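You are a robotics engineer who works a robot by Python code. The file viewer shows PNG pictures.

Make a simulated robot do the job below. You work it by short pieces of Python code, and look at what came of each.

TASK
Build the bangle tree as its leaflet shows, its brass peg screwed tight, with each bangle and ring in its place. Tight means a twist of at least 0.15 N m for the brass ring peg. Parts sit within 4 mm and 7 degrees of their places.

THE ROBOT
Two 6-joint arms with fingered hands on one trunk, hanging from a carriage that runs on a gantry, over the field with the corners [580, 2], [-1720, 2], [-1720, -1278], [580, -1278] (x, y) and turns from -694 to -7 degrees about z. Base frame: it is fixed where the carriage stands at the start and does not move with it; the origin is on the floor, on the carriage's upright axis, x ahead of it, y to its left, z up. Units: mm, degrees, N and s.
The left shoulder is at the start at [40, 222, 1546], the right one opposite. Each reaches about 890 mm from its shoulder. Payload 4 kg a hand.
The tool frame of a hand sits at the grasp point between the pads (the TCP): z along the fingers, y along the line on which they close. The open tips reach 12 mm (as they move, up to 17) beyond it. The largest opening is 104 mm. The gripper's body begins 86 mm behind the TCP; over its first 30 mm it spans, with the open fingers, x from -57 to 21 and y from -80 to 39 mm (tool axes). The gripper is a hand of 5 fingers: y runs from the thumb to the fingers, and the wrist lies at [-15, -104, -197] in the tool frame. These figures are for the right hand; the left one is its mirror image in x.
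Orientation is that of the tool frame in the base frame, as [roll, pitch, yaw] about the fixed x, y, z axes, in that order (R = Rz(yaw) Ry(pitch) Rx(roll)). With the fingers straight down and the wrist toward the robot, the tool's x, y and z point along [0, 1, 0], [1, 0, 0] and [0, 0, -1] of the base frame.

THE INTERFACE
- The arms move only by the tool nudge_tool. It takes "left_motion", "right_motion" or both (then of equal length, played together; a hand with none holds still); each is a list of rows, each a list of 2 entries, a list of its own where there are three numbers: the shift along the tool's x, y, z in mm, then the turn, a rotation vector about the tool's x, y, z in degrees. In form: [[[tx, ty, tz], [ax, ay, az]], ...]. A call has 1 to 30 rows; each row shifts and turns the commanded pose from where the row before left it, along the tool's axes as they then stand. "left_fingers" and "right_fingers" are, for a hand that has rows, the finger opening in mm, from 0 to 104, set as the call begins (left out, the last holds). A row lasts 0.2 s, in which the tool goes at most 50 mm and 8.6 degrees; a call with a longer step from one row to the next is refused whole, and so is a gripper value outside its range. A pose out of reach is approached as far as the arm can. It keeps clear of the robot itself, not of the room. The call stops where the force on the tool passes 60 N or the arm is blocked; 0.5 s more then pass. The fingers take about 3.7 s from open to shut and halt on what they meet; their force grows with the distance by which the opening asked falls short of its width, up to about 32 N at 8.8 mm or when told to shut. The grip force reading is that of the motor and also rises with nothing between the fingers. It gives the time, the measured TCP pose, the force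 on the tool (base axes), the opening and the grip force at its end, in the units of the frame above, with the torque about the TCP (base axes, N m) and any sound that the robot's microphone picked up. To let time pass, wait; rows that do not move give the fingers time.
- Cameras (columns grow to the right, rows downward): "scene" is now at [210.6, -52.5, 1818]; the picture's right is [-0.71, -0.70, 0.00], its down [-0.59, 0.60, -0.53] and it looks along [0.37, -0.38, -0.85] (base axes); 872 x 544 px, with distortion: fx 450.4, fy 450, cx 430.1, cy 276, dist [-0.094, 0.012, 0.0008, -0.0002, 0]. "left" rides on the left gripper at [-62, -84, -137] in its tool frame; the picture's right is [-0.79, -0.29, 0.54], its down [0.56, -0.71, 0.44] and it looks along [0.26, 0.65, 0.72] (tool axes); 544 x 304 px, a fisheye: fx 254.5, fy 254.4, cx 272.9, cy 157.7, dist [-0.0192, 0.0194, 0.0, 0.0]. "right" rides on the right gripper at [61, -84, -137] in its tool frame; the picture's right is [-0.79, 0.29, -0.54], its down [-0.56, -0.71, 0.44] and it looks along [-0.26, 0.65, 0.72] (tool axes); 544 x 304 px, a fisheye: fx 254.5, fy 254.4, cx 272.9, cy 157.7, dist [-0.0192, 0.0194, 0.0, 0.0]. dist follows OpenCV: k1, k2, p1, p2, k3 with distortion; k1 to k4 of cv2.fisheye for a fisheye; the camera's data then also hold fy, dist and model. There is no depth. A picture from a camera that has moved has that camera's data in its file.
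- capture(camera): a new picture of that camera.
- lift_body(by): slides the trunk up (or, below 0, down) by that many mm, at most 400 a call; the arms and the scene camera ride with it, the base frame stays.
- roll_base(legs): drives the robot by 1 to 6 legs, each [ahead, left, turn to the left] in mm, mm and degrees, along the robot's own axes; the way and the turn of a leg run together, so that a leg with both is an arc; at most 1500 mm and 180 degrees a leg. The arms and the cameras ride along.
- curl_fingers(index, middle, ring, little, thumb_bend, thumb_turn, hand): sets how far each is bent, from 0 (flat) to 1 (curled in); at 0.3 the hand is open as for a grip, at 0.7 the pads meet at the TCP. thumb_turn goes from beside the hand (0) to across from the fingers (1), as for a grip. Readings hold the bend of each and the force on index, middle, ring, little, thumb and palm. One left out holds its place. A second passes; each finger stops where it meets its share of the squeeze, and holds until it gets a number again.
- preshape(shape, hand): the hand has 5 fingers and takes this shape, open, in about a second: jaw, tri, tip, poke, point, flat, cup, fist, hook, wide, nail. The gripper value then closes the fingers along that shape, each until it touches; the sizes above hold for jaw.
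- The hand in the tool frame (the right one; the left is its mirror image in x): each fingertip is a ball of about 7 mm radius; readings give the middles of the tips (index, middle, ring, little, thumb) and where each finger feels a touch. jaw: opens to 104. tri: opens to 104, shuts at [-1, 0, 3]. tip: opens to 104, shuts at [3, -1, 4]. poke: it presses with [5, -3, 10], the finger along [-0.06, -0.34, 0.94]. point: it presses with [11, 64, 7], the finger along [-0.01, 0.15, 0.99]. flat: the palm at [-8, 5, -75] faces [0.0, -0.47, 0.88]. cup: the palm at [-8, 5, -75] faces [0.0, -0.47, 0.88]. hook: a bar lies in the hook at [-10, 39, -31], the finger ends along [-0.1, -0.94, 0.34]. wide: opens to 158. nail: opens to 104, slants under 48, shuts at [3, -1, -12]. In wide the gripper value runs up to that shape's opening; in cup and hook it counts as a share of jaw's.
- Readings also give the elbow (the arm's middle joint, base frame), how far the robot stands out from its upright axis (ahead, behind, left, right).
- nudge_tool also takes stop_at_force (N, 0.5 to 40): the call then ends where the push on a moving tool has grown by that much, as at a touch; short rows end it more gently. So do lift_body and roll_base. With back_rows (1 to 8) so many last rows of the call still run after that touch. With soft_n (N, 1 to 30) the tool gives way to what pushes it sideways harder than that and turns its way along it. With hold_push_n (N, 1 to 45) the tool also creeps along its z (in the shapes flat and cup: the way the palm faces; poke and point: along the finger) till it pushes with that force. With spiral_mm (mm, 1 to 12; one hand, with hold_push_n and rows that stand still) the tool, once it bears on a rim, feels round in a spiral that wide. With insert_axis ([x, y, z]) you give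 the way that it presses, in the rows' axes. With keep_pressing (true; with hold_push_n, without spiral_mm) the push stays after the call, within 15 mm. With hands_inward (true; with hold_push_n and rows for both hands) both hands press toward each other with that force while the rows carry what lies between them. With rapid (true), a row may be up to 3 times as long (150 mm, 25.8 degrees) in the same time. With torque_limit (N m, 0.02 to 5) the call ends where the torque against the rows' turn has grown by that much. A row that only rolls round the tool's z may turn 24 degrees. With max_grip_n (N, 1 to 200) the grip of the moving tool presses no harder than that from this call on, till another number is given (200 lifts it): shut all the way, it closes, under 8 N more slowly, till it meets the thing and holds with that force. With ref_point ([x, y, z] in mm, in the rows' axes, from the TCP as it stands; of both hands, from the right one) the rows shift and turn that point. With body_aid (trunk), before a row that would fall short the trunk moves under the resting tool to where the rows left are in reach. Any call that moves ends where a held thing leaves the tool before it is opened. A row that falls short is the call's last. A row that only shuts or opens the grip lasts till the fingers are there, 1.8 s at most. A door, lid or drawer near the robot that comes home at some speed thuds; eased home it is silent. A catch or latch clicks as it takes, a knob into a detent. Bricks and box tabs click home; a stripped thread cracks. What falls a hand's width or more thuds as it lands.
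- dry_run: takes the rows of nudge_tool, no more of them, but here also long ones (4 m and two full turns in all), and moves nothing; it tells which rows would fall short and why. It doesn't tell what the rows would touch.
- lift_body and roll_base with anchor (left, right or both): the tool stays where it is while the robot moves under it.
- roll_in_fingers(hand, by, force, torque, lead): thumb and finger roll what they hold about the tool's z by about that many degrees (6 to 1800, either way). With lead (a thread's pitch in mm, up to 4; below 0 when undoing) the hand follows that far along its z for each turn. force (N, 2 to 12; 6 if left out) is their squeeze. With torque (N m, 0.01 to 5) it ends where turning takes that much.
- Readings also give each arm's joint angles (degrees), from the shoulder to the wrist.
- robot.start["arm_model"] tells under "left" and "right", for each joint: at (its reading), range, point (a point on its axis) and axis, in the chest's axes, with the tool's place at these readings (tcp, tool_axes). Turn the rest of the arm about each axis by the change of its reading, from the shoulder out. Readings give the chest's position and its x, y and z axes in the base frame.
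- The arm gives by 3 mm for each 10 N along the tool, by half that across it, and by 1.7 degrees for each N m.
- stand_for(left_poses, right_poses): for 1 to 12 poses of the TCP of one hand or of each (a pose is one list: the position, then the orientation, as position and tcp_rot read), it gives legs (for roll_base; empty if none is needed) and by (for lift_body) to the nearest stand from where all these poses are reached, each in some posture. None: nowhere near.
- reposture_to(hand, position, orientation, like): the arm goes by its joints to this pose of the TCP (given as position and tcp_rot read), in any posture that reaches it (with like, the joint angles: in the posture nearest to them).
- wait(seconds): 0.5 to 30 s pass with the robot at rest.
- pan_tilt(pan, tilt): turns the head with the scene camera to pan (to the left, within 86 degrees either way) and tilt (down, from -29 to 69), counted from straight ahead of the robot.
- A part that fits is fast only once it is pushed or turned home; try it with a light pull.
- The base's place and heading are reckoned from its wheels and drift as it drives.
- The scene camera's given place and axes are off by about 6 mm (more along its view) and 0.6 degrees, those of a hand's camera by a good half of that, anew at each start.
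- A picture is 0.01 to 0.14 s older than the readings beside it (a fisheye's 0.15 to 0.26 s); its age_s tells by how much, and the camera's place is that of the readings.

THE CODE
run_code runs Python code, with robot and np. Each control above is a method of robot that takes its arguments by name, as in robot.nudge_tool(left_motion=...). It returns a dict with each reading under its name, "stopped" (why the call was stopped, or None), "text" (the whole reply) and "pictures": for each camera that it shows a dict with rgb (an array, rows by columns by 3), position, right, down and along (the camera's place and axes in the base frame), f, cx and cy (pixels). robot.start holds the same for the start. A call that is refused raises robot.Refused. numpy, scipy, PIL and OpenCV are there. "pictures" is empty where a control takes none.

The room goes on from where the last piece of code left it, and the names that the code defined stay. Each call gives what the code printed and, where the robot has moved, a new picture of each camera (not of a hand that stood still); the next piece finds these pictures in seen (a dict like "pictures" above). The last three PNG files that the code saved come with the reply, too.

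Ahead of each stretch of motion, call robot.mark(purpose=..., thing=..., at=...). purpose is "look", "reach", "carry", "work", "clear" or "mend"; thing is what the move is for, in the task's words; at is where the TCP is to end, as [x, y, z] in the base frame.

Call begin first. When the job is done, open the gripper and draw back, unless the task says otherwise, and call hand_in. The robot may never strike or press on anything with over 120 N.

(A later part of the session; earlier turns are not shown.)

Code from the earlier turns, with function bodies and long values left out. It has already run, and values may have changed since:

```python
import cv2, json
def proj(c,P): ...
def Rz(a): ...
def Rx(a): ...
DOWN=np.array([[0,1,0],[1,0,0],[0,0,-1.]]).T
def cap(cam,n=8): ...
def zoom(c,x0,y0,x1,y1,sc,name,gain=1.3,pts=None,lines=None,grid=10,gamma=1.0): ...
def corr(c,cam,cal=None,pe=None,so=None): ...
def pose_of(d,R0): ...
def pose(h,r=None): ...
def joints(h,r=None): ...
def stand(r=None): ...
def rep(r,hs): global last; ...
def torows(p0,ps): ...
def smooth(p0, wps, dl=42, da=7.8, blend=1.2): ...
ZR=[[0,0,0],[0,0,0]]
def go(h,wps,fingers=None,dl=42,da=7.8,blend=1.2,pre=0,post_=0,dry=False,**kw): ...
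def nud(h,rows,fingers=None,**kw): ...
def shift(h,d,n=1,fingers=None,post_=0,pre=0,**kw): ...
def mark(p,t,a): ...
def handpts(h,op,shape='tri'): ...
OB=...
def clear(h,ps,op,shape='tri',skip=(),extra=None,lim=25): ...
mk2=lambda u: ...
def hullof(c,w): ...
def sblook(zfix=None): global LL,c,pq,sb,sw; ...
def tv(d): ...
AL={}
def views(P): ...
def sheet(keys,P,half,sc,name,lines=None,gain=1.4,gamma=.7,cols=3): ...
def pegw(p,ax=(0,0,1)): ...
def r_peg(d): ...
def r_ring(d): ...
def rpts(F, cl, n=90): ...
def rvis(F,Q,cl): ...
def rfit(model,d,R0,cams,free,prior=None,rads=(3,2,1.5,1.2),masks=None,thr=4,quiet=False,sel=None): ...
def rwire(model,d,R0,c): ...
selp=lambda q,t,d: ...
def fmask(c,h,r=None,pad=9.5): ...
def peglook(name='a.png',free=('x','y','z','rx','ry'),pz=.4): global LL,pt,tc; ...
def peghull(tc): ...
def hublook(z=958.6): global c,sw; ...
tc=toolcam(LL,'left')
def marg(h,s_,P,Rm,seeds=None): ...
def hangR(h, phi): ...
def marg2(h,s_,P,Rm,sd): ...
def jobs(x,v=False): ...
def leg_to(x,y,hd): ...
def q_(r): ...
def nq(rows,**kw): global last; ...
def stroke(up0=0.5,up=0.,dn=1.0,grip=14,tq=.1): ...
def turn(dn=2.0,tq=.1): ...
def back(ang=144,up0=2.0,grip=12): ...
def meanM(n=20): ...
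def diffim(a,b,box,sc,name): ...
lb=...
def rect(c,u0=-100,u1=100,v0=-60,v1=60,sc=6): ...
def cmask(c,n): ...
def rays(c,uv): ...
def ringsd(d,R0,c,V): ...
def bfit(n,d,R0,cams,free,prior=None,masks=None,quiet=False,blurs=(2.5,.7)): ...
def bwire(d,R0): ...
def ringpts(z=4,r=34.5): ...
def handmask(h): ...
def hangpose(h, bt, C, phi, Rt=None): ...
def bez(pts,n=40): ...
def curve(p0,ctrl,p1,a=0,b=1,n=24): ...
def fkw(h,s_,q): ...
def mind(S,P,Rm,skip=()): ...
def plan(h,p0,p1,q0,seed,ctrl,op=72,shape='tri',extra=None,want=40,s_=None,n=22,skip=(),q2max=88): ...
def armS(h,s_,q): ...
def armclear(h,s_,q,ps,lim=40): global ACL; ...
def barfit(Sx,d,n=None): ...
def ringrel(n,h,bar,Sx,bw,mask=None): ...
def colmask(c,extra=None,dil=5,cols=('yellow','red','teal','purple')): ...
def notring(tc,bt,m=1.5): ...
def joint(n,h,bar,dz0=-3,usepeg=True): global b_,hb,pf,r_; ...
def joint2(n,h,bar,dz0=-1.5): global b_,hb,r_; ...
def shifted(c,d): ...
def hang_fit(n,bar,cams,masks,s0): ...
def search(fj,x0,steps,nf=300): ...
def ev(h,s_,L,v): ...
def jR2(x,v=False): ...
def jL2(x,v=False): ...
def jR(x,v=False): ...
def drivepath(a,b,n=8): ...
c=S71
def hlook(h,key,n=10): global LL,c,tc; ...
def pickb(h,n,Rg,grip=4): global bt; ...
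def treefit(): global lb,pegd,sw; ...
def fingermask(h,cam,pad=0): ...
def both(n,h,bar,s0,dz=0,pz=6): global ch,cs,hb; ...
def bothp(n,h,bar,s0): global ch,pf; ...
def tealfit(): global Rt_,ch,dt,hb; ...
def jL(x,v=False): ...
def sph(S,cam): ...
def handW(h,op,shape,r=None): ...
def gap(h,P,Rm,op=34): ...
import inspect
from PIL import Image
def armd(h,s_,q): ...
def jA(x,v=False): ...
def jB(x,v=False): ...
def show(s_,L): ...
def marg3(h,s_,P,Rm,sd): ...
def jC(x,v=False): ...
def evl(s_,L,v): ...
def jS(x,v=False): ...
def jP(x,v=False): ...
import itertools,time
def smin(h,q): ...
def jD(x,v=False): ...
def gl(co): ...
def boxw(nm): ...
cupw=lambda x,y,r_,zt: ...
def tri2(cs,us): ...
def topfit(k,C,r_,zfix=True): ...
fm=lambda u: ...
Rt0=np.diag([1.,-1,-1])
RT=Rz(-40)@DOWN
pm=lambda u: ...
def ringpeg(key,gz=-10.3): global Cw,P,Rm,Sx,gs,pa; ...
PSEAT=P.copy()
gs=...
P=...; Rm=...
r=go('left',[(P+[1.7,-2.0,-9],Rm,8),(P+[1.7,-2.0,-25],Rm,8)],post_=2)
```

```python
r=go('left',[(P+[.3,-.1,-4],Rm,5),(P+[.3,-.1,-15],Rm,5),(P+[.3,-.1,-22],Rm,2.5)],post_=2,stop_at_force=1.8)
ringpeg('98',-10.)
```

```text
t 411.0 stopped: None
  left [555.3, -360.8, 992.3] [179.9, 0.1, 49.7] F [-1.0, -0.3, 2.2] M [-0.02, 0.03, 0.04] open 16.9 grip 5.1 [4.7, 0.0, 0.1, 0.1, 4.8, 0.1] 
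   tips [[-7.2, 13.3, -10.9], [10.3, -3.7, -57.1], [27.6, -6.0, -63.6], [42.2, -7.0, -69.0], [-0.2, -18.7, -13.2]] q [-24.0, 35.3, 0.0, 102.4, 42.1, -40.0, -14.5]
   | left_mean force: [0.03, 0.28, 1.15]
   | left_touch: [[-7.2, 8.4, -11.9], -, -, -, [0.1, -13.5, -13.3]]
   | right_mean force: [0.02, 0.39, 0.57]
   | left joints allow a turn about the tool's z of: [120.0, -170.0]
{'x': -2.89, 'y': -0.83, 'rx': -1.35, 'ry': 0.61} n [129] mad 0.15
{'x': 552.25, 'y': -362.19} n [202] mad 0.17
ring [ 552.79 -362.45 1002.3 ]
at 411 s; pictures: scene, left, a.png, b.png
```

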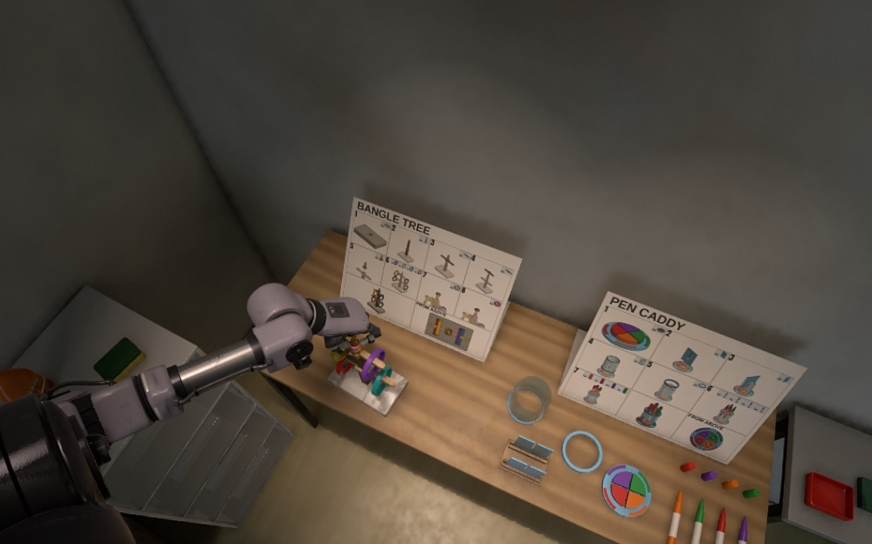

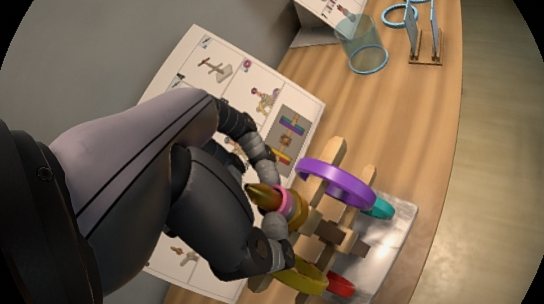

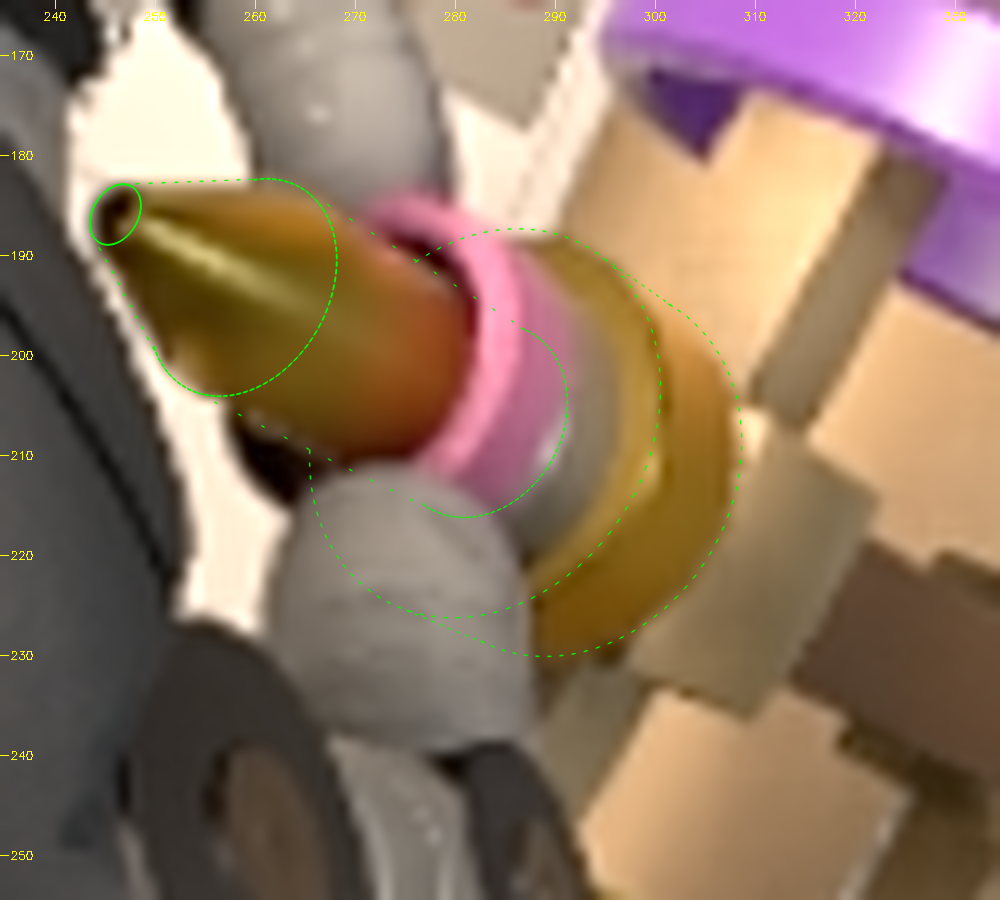

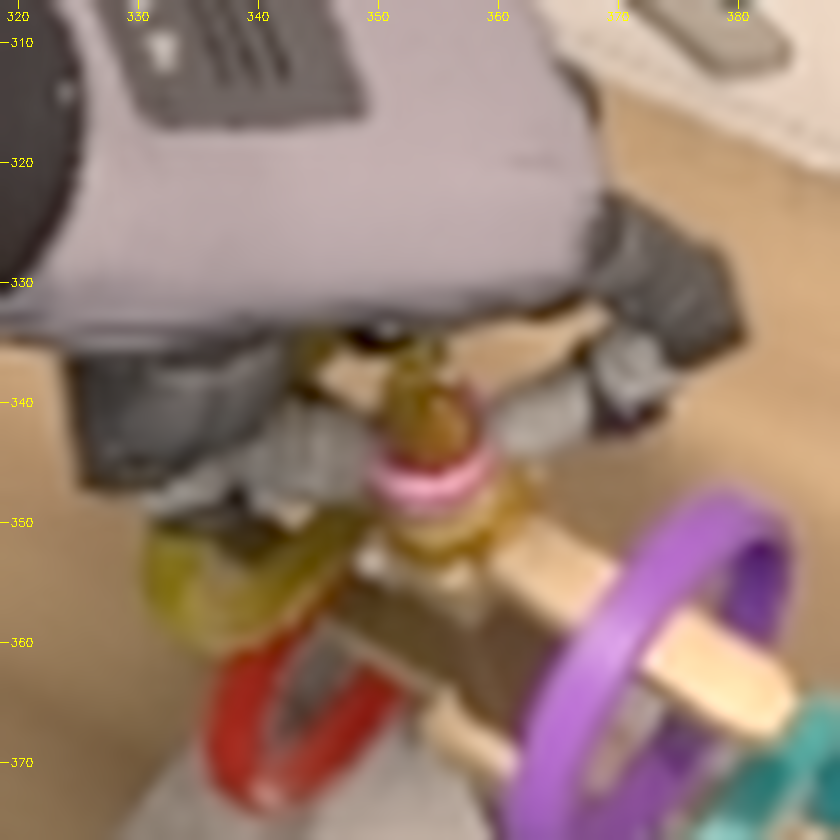

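```python
PE=np.array([440,-235,1030.]);RE=Rz(-22)@DOWN
mark('clear','pink ring',PE)
r=nud('left',[ZR]*2,fingers=34)
hlook('left','L99');P,Rm=pose('left')
zoom(c,225,150,335,255,9,'a.png',gain=1.3,gamma=.8)
w=[(P+[0,0,10],Rm,6),(P+[0,0,58],Rm,20),(P*.6+PE*.4+[0,0,46],Rz(-33)@DOWN,32),(PE,RE,32)]
sm=smooth(pose('left'),w);q=armclear('left',stand(),joints('left'),sm,70);print(smin('left',q),[p[0].round().tolist() for p in sm]);clear('left',sm[4:],34,'nail',lim=60);go('left',w,dry=True)
```

```text
t 412.5 stopped: None
  left [555.1, -360.8, 991.8] [-180.0, 0.1, 49.7] F [0.0, -0.2, 0.4] M [-0.03, 0.01, -0.02] open 35.0 grip 0.1 [0.0, 0.0, 0.0, 0.0, 0.1, 0.0] 
   tips [[-8.1, 24.1, -11.1], [9.9, -3.7, -47.6], [26.0, -6.4, -56.5], [41.7, -9.4, -62.8], [-1.1, -24.0, -12.7]] q [-24.0, 35.3, 0.0, 102.3, 42.1, -40.0, -14.5]
   | left_mean force: [-0.01, -0.14, 0.25]
   | right_mean force: [0.1, 0.06, 0.05]
   | left joints allow a turn about the tool's z of: [120.0, -170.0]
 arm {} end [-66.  78.  96. -84. -20. 162.] min [-66.  36.  96. -84. -41. -14.] max [-24.  78. 114.  42.  -8. 162.] err 0.261
0.10827700756070482 [[555.0, -361.0, 994.0], [555.0, -361.0, 1000.0], [555.0, -361.0, 1015.0], [555.0, -361.0, 1034.0], [549.0, -354.0, 1049.0], [530.0, -334.0, 1052.0], [509.0, -311.0, 1052.0], [489.0, -288.0, 1046.0], [468.0, -266.0, 1039.0], [448.0, -244.0, 1033.0], [440.0, -235.0, 1030.0]]
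clearance 7 rows {'post': (51.8, 0, [-6.0, 24.0, 4.0]), 'peg': (5.6, 0, [-6.0, 24.0, 4.0]), 'shub': (58.2, 0, [-6.0, 24.0, 4.0]), 'yellow': (55.9, 3, [-6.0, 24.0, 4.0]), 'purple': (59.8, 0, [-6.0, 24.0, 4.0])}
11 left hand would fall short: row 9, 11 (row 9: the arm can't take that pose from this posture; short by 6.0 mm and 1.0 degrees; the last pose is in reach with the trunk moved by 50.0 mm; with body_aid the robot looks for a place from which the rows are in reach)
left fingertips at the last pose, as now bent (base frame): [[459.0, -251.0, 1042.0], [440.0, -223.0, 1078.0], [443.0, -207.0, 1086.0], [447.0, -192.0, 1093.0], [416.0, -226.0, 1043.0]]
at 413 s; pictures: scene, left, a.png
```

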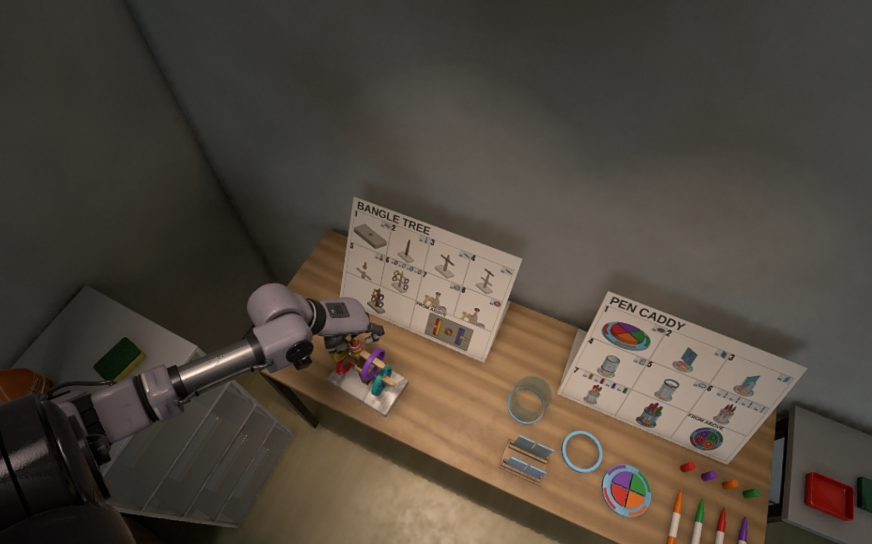

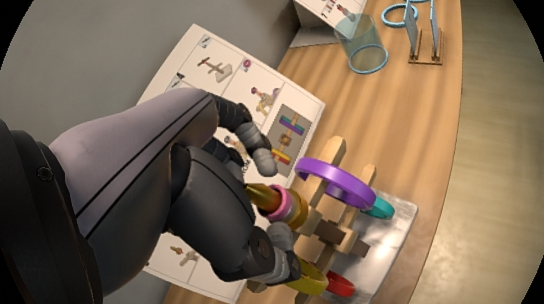

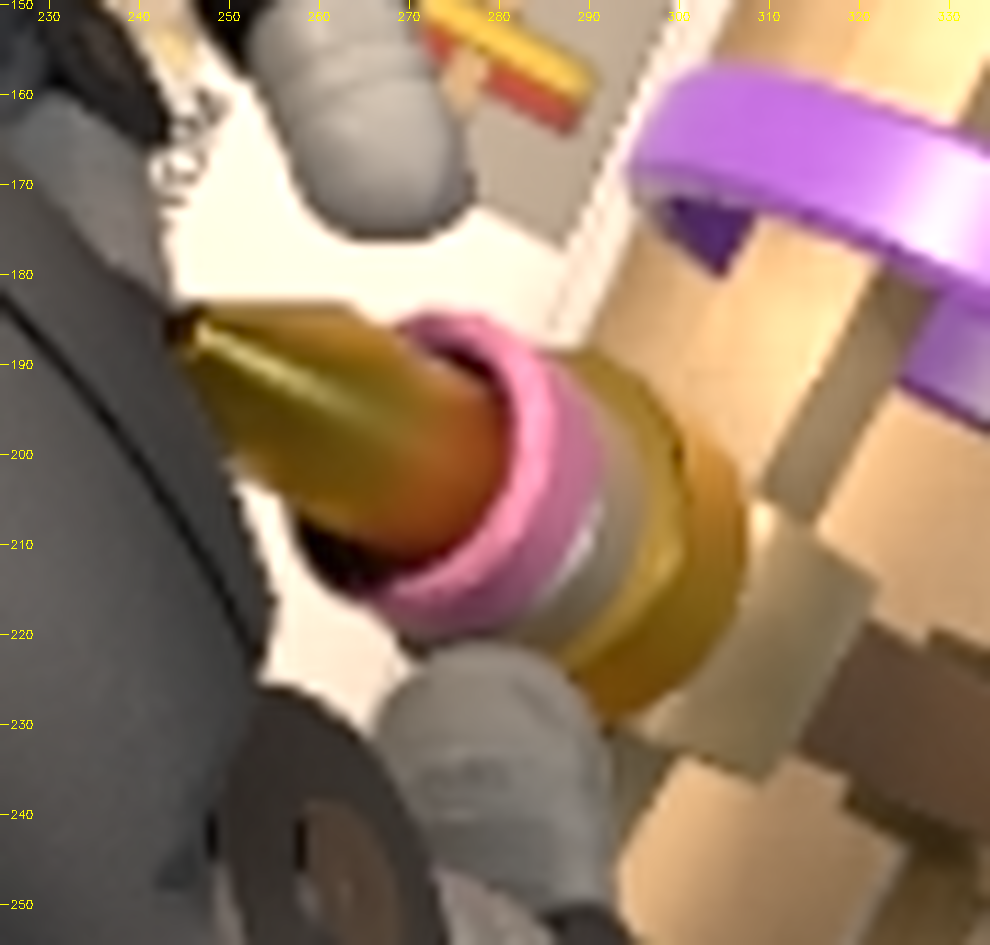

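```python
st=stand();TPTS=np.array([[551,-361,1031],[551,-361,790],[555,-280,878],[545,-445,878]],float)
for PE,y,pt in [((480,-220,1060),0,0),((480,-200,1060),-10,-15),((470,-200,1080),-30,-25),((500,-190,1060),-10,0),((470,-220,1080),-15,-25),((450,-230,1080),0,-20),((500,-200,1080),-40,-25),((500,-200,1080),-40,25),((470,-220,1080),-15,25)]:
    PE=np.array(PE,float);RE=Rz(y)@DOWN@Rx(pt);m,q,d=marg3('left',st,PE,RE,joints('left'));print(PE,y,pt,round(m),q.round(),round(smin('left',q),2),proj(tc,(TPTS-PE)@RE).round().tolist())
```

```text
[ 480. -220. 1060.] 0 0 -162 [-66.  71. 106. -42. -28. 131.] 0.04 [[395.0, 65.0], [418.0, 170.0], [366.0, 176.0], [460.0, 115.0]]
[ 480. -200. 1060.] -10 -15 -226 [-66.  82.  95. -78. -49. 171.] 0.05 [[394.0, 71.0], [436.0, 193.0], [385.0, 199.0], [465.0, 125.0]]
[ 470. -200. 1080.] -30 -25 -349 [-66.  86. 106.  86.  66. -18.] 0.03 [[360.0, 111.0], [418.0, 220.0], [373.0, 230.0], [429.0, 151.0]]
[ 500. -190. 1060.] -10 0 -106 [-66.  87.  94. -68. -23. 165.] 0.01 [[403.0, 50.0], [424.0, 160.0], [379.0, 171.0], [457.0, 98.0]]
[ 470. -220. 1080.] -15 -25 -356 [-66.  91. 120. 111.  75. -30.] 0.03 [[382.0, 112.0], [435.0, 228.0], [382.0, 234.0], [459.0, 159.0]]
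[ 450. -230. 1080.] 0 -20 -111 [-66.  65. 106. -72. -48. 151.] 0.16 [[393.0, 101.0], [438.0, 215.0], [382.0, 214.0], [473.0, 154.0]]
[ 500. -200. 1080.] -40 -25 -247 [-66.  83.  98.  70.  54.  -6.] 0.02 [[356.0, 117.0], [416.0, 225.0], [377.0, 240.0], [420.0, 155.0]]
[ 500. -200. 1080.] -40 25 -130 [-50.  78. 114.  66. -38.   5.] 0.06 [[295.0, 28.0], [333.0, 100.0], [308.0, 131.0], [340.0, 37.0]]
[ 470. -220. 1080.] -15 25 -112 [-39.  57. 118.  57. -60.  23.] 0.19 [[331.0, 31.0], [353.0, 104.0], [312.0, 125.0], [383.0, 50.0]]
at 413 s; pictures: none, as the robot has not moved
```

```python
cand=[]
for q in itertools.product((-50,-42,-34),(42,50,58),(98,108,118),(15,30,45,60),(-35,-48,-60),(-10,10,30,50)):
    q=np.array(q,float);p=fkw('left',st,q)
    if p[0][2]<1035 or p[0][1]<-330:continue
    u=proj(tc,(TPTS-p[0])@p[1]);d=mind(handpts('left',60,'nail'),*p)
    if d>105 and u[:,0].min()>300 and u[:,0].max()<500 and u[:,1].min()>25 and u[:,1].max()<280:
        cand.append((round(np.abs(q-[-29,43,111,41,-40,-4]).sum()),q.tolist(),p[0].round().tolist(),round(d),round(smin('left',q),2),u.round().tolist()))
for k in sorted(cand)[:12]:print(k)
```

```text
(64, [-34.0, 58.0, 118.0, 15.0, -35.0, -10.0], [629.0, -323.0, 1144.0], 121, np.float64(0.13), [[437.0, 114.0], [493.0, 127.0], [498.0, 186.0], [458.0, 65.0]])
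(68, [-34.0, 58.0, 108.0, 15.0, -35.0, 10.0], [629.0, -255.0, 1101.0], 117, np.float64(0.16), [[434.0, 67.0], [483.0, 127.0], [468.0, 182.0], [471.0, 50.0]])
(83, [-34.0, 58.0, 98.0, 30.0, -35.0, 30.0], [596.0, -202.0, 1044.0], 112, np.float64(0.2), [[472.0, 61.0], [459.0, 160.0], [422.0, 192.0], [497.0, 89.0]])
(88, [-34.0, 58.0, 108.0, 15.0, -35.0, 30.0], [624.0, -267.0, 1099.0], 113, np.float64(0.16), [[458.0, 143.0], [478.0, 197.0], [444.0, 245.0], [498.0, 125.0]])
(91, [-34.0, 58.0, 108.0, 15.0, -48.0, 30.0], [603.0, -223.0, 1088.0], 125, np.float64(0.17), [[454.0, 68.0], [475.0, 133.0], [442.0, 178.0], [495.0, 61.0]])
at 413 s; pictures: none, as the robot has not moved
```

```python
P,Rm=pose('left');PE=np.array([612,-185,1070.]);RE=Rz(-10)@DOWN@Rx(6)
wa=[(P+[0,0,10],Rm,6),(P+[0,0,60],Rm,20),(P*.8+PE*.2+[0,0,60],Rz(-33)@DOWN@Rx(1),30)];wb=[(PE,RE,26)]
sm=smooth(pose('left'),wa+wb);q=armclear('left',stand(),joints('left'),sm,70)
tx=robot.dry_run(left_motion=torows(pose('left'),sm))['text'];print(tx)
if tx.startswith('every row'):
    mark('clear','pink ring',PE)
    rows=torows(pose('left'),sm);k=next(i for i,p in enumerate(sm) if p[0][2]>1045)+1
    r=nud('left',rows[:k])
    if not r['stopped']:r=nud('left',rows[k:]+[ZR],fingers=76,max_grip_n=200)
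    hlook('left','L100');Sx=corr(cap('scene',12),'scene');AL['S100']=Sx
    sheet([Sx,c],[551,-361,915],60,7,'a.png',cols=2)
```

```text
arm {} end [-41.  70.  96.  39. -25.  43.] min [-41.  36.  96.  34. -41. -14.] max [-24.  70. 113.  42. -24.  43.] err 0.000
every row is in reach
left fingertips at the last pose, as now bent (base frame): [[635.0, -197.0, 1079.0], [615.0, -175.0, 1117.0], [615.0, -158.0, 1126.0], [617.0, -142.0, 1133.0], [588.0, -181.0, 1085.0]]
t 414.0 stopped: None
  left [556.7, -355.6, 1050.1] [-179.7, 0.4, 50.7] F [0.0, 0.9, 0.0] M [0.0, 0.02, 0.01] open 34.9 grip 0.0 [0.0, 0.0, 0.1, 0.0, 0.1, 0.1] 
   tips [[-8.1, 24.1, -11.1], [9.9, -3.7, -47.6], [26.2, -7.1, -54.7], [41.8, -9.6, -62.2], [-1.1, -24.0, -12.7]] q [-30.0, 46.0, 0.0, 112.2, 40.3, -39.7, 0.3]
   | left joints allow a turn about the tool's z of: [110.0, -140.0]
t 416.0 stopped: None
  left [611.4, -184.3, 1070.0] [-173.9, 0.2, 79.9] F [0.1, 0.5, -0.4] M [0.01, 0.03, -0.01] open 74.4 grip 0.1 [0.0, 0.0, 0.0, 0.0, 0.0, 0.0] 
   tips [[-9.6, 44.1, 4.2], [9.9, -3.7, -47.6], [26.2, -7.1, -54.7], [41.8, -9.6, -62.2], [0.3, -45.9, 3.2]] q [-40.7, 70.2, 0.0, 96.0, 40.2, -24.4, 41.4]
   | left joints allow a turn about the tool's z of: [10.0, -130.0]
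at 416 s; pictures: scene, left, a.png
```

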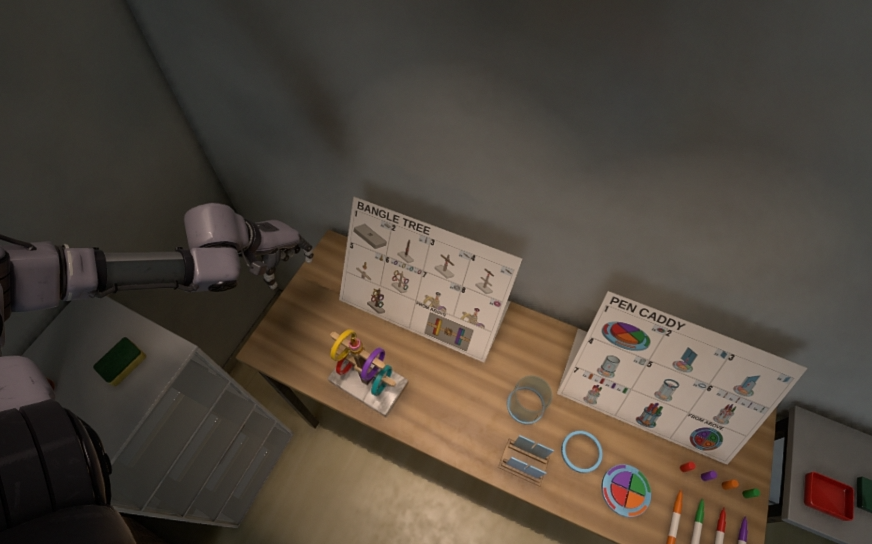

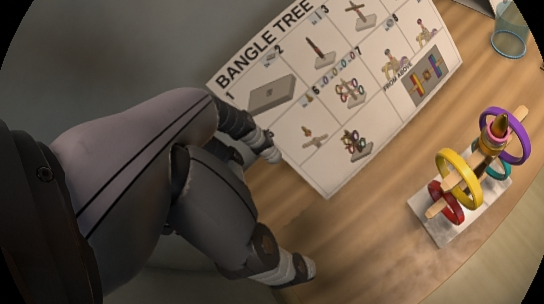

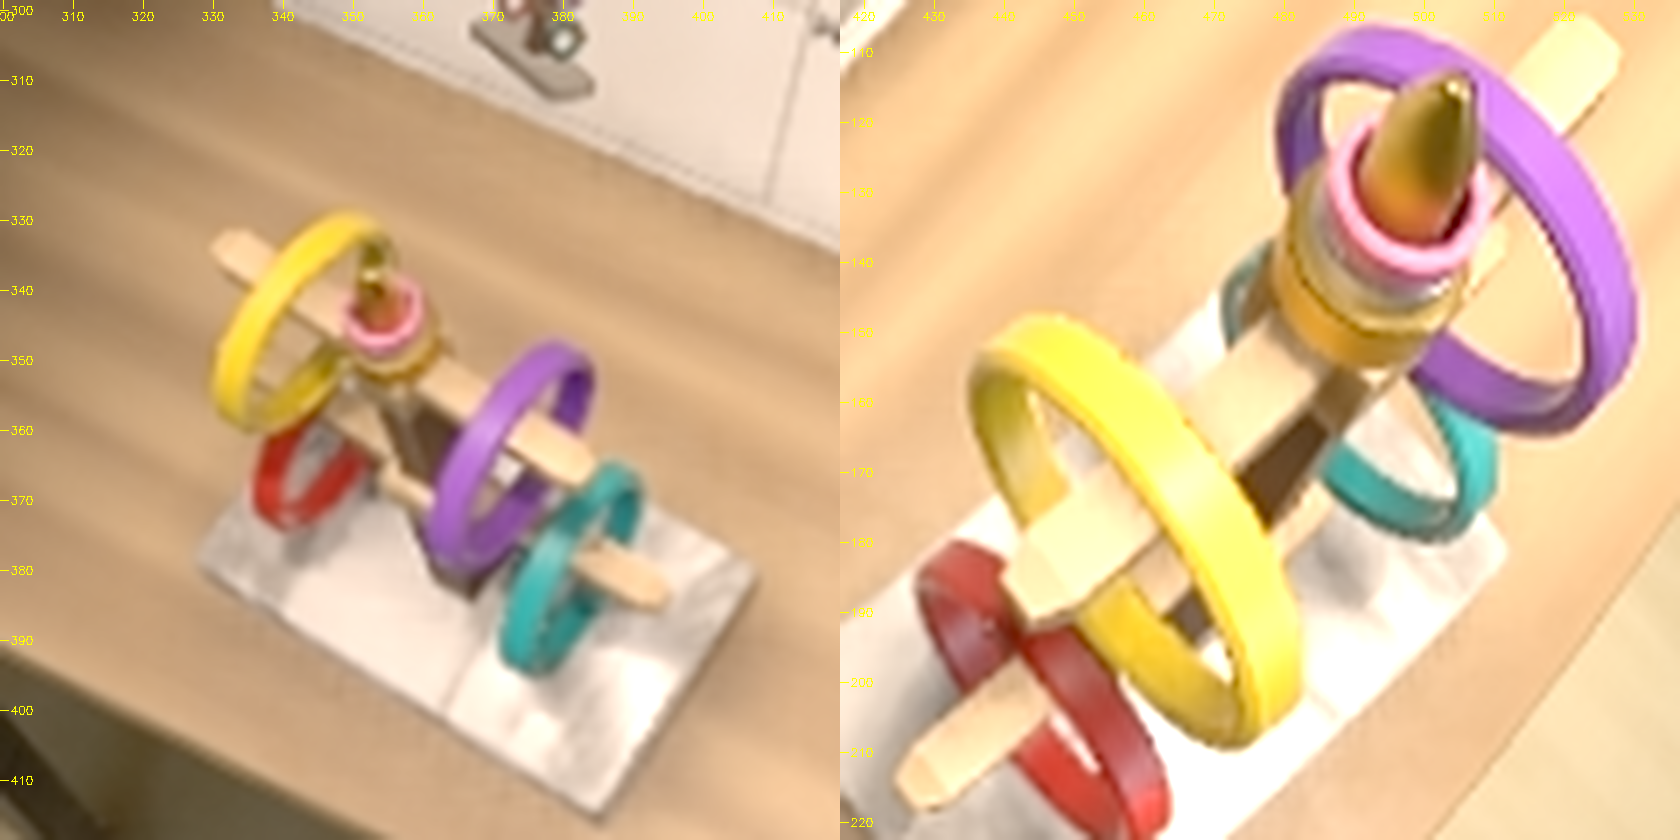

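```python
diffim(AL['S86'],Sx,(320,322,415,420),8,'a.png')
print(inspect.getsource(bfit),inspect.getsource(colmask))
cols=('yellow','purple','red','teal')
for nm,bar,s0 in (('yellow',sw,40),('purple',sw,-40),('red',lb,48),('teal',lb,-48)):
    for ks in (['S80'],['S81'],['S91'],['S100'],['L100']):
        cams=[AL[k] for k in ks]
        try:
            print(ks,end=' ');hang_fit(nm,bar,cams,None,s0)
        except Exception as e:print('fail',e)
C,A,hf=OB['leaflet']
def rect(k):
    v,u=np.mgrid[hf[2]:-hf[2]:604j,hf[1]:-hf[1]:844j];ay=A[:,1]*np.sign(A[1,1]);az=A[:,2]*np.sign(A[2,2])
    uv=proj(k,(C+u[...,None]*ay+v[...,None]*az).reshape(-1,3)).reshape(604,844,2).astype(np.float32)
    im=cv2.remap(k['rgbf'].astype(np.float32),uv[...,0],uv[...,1],cv2.INTER_CUBIC);return np.clip(im*235/np.percentile(im,95),0,255).astype(np.uint8)
Image.fromarray(np.hstack([rect(AL['S80']),rect(AL['L100'])])).save('b.png')
```

```text
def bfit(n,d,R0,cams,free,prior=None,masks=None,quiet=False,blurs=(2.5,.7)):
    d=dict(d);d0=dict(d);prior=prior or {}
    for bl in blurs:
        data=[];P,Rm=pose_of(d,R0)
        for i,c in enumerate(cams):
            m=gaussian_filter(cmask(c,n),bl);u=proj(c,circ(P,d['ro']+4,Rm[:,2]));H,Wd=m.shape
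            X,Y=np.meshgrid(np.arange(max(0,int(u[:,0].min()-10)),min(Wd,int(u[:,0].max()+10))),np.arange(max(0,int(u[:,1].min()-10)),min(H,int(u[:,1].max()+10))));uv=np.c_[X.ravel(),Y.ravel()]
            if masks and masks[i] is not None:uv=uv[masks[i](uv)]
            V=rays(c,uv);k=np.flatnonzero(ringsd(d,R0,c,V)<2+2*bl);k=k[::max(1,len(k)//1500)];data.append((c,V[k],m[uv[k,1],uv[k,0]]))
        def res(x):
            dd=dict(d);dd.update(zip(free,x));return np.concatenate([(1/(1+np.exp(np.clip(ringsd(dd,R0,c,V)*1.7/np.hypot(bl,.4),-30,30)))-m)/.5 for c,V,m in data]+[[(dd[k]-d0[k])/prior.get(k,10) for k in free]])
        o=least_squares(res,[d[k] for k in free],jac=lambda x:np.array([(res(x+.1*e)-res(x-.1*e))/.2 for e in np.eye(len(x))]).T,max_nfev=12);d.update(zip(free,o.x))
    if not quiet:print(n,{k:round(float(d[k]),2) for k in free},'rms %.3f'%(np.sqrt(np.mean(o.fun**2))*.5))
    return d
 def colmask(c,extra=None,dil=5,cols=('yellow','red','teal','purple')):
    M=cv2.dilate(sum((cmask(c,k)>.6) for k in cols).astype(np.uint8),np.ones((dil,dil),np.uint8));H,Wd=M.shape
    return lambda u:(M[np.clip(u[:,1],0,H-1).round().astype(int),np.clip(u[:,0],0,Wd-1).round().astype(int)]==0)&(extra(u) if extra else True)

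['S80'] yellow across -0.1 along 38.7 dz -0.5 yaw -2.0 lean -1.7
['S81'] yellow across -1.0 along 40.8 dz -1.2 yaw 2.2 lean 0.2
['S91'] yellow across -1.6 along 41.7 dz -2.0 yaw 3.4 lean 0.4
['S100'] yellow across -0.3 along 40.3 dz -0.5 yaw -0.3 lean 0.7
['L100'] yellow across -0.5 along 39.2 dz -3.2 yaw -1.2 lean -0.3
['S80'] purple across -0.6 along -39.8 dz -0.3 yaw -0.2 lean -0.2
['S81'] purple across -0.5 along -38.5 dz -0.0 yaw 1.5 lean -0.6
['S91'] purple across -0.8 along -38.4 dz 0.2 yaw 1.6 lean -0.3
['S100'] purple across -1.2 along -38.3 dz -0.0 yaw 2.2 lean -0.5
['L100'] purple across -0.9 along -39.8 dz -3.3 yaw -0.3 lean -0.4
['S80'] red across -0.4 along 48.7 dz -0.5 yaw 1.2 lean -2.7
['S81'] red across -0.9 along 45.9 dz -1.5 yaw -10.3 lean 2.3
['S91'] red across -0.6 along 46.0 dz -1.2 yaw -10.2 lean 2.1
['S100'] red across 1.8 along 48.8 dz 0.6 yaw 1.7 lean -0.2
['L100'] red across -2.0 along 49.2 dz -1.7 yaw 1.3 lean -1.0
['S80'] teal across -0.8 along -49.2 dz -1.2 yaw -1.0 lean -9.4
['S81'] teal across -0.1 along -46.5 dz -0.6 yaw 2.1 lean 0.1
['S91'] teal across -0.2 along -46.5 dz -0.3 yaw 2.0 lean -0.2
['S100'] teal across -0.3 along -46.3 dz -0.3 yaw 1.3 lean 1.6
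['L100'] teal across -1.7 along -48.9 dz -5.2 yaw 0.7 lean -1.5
at 416 s; pictures: a.png, b.png
```

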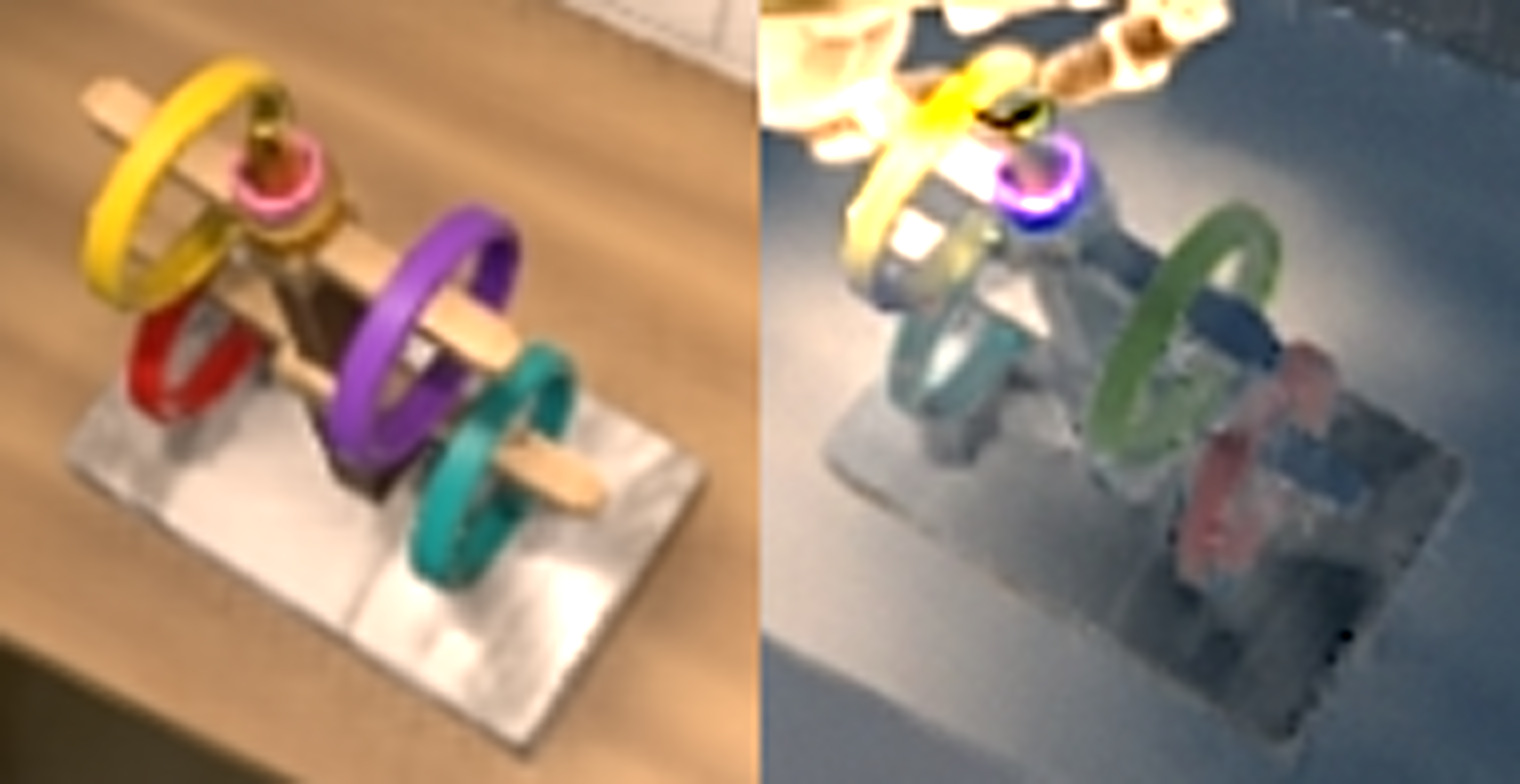

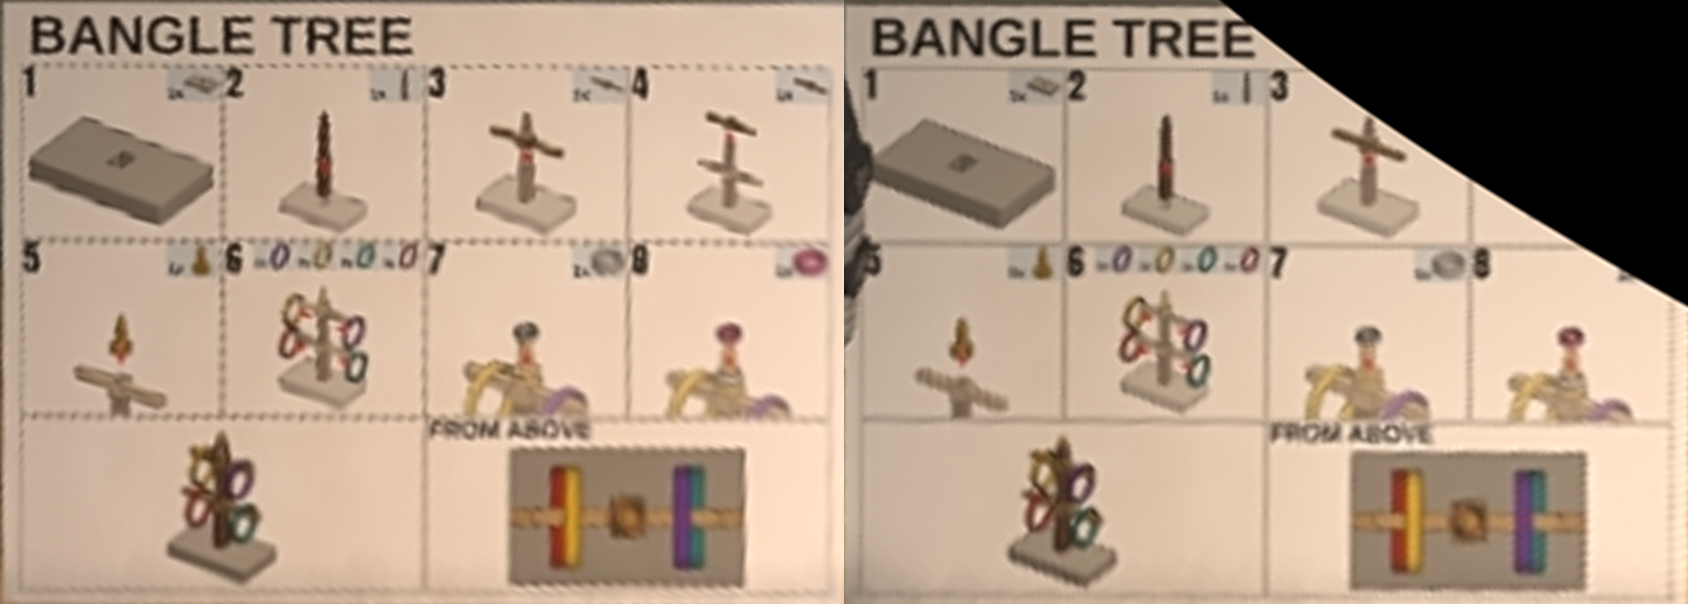

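Request:
hand_in()

```text
Handed in.
```

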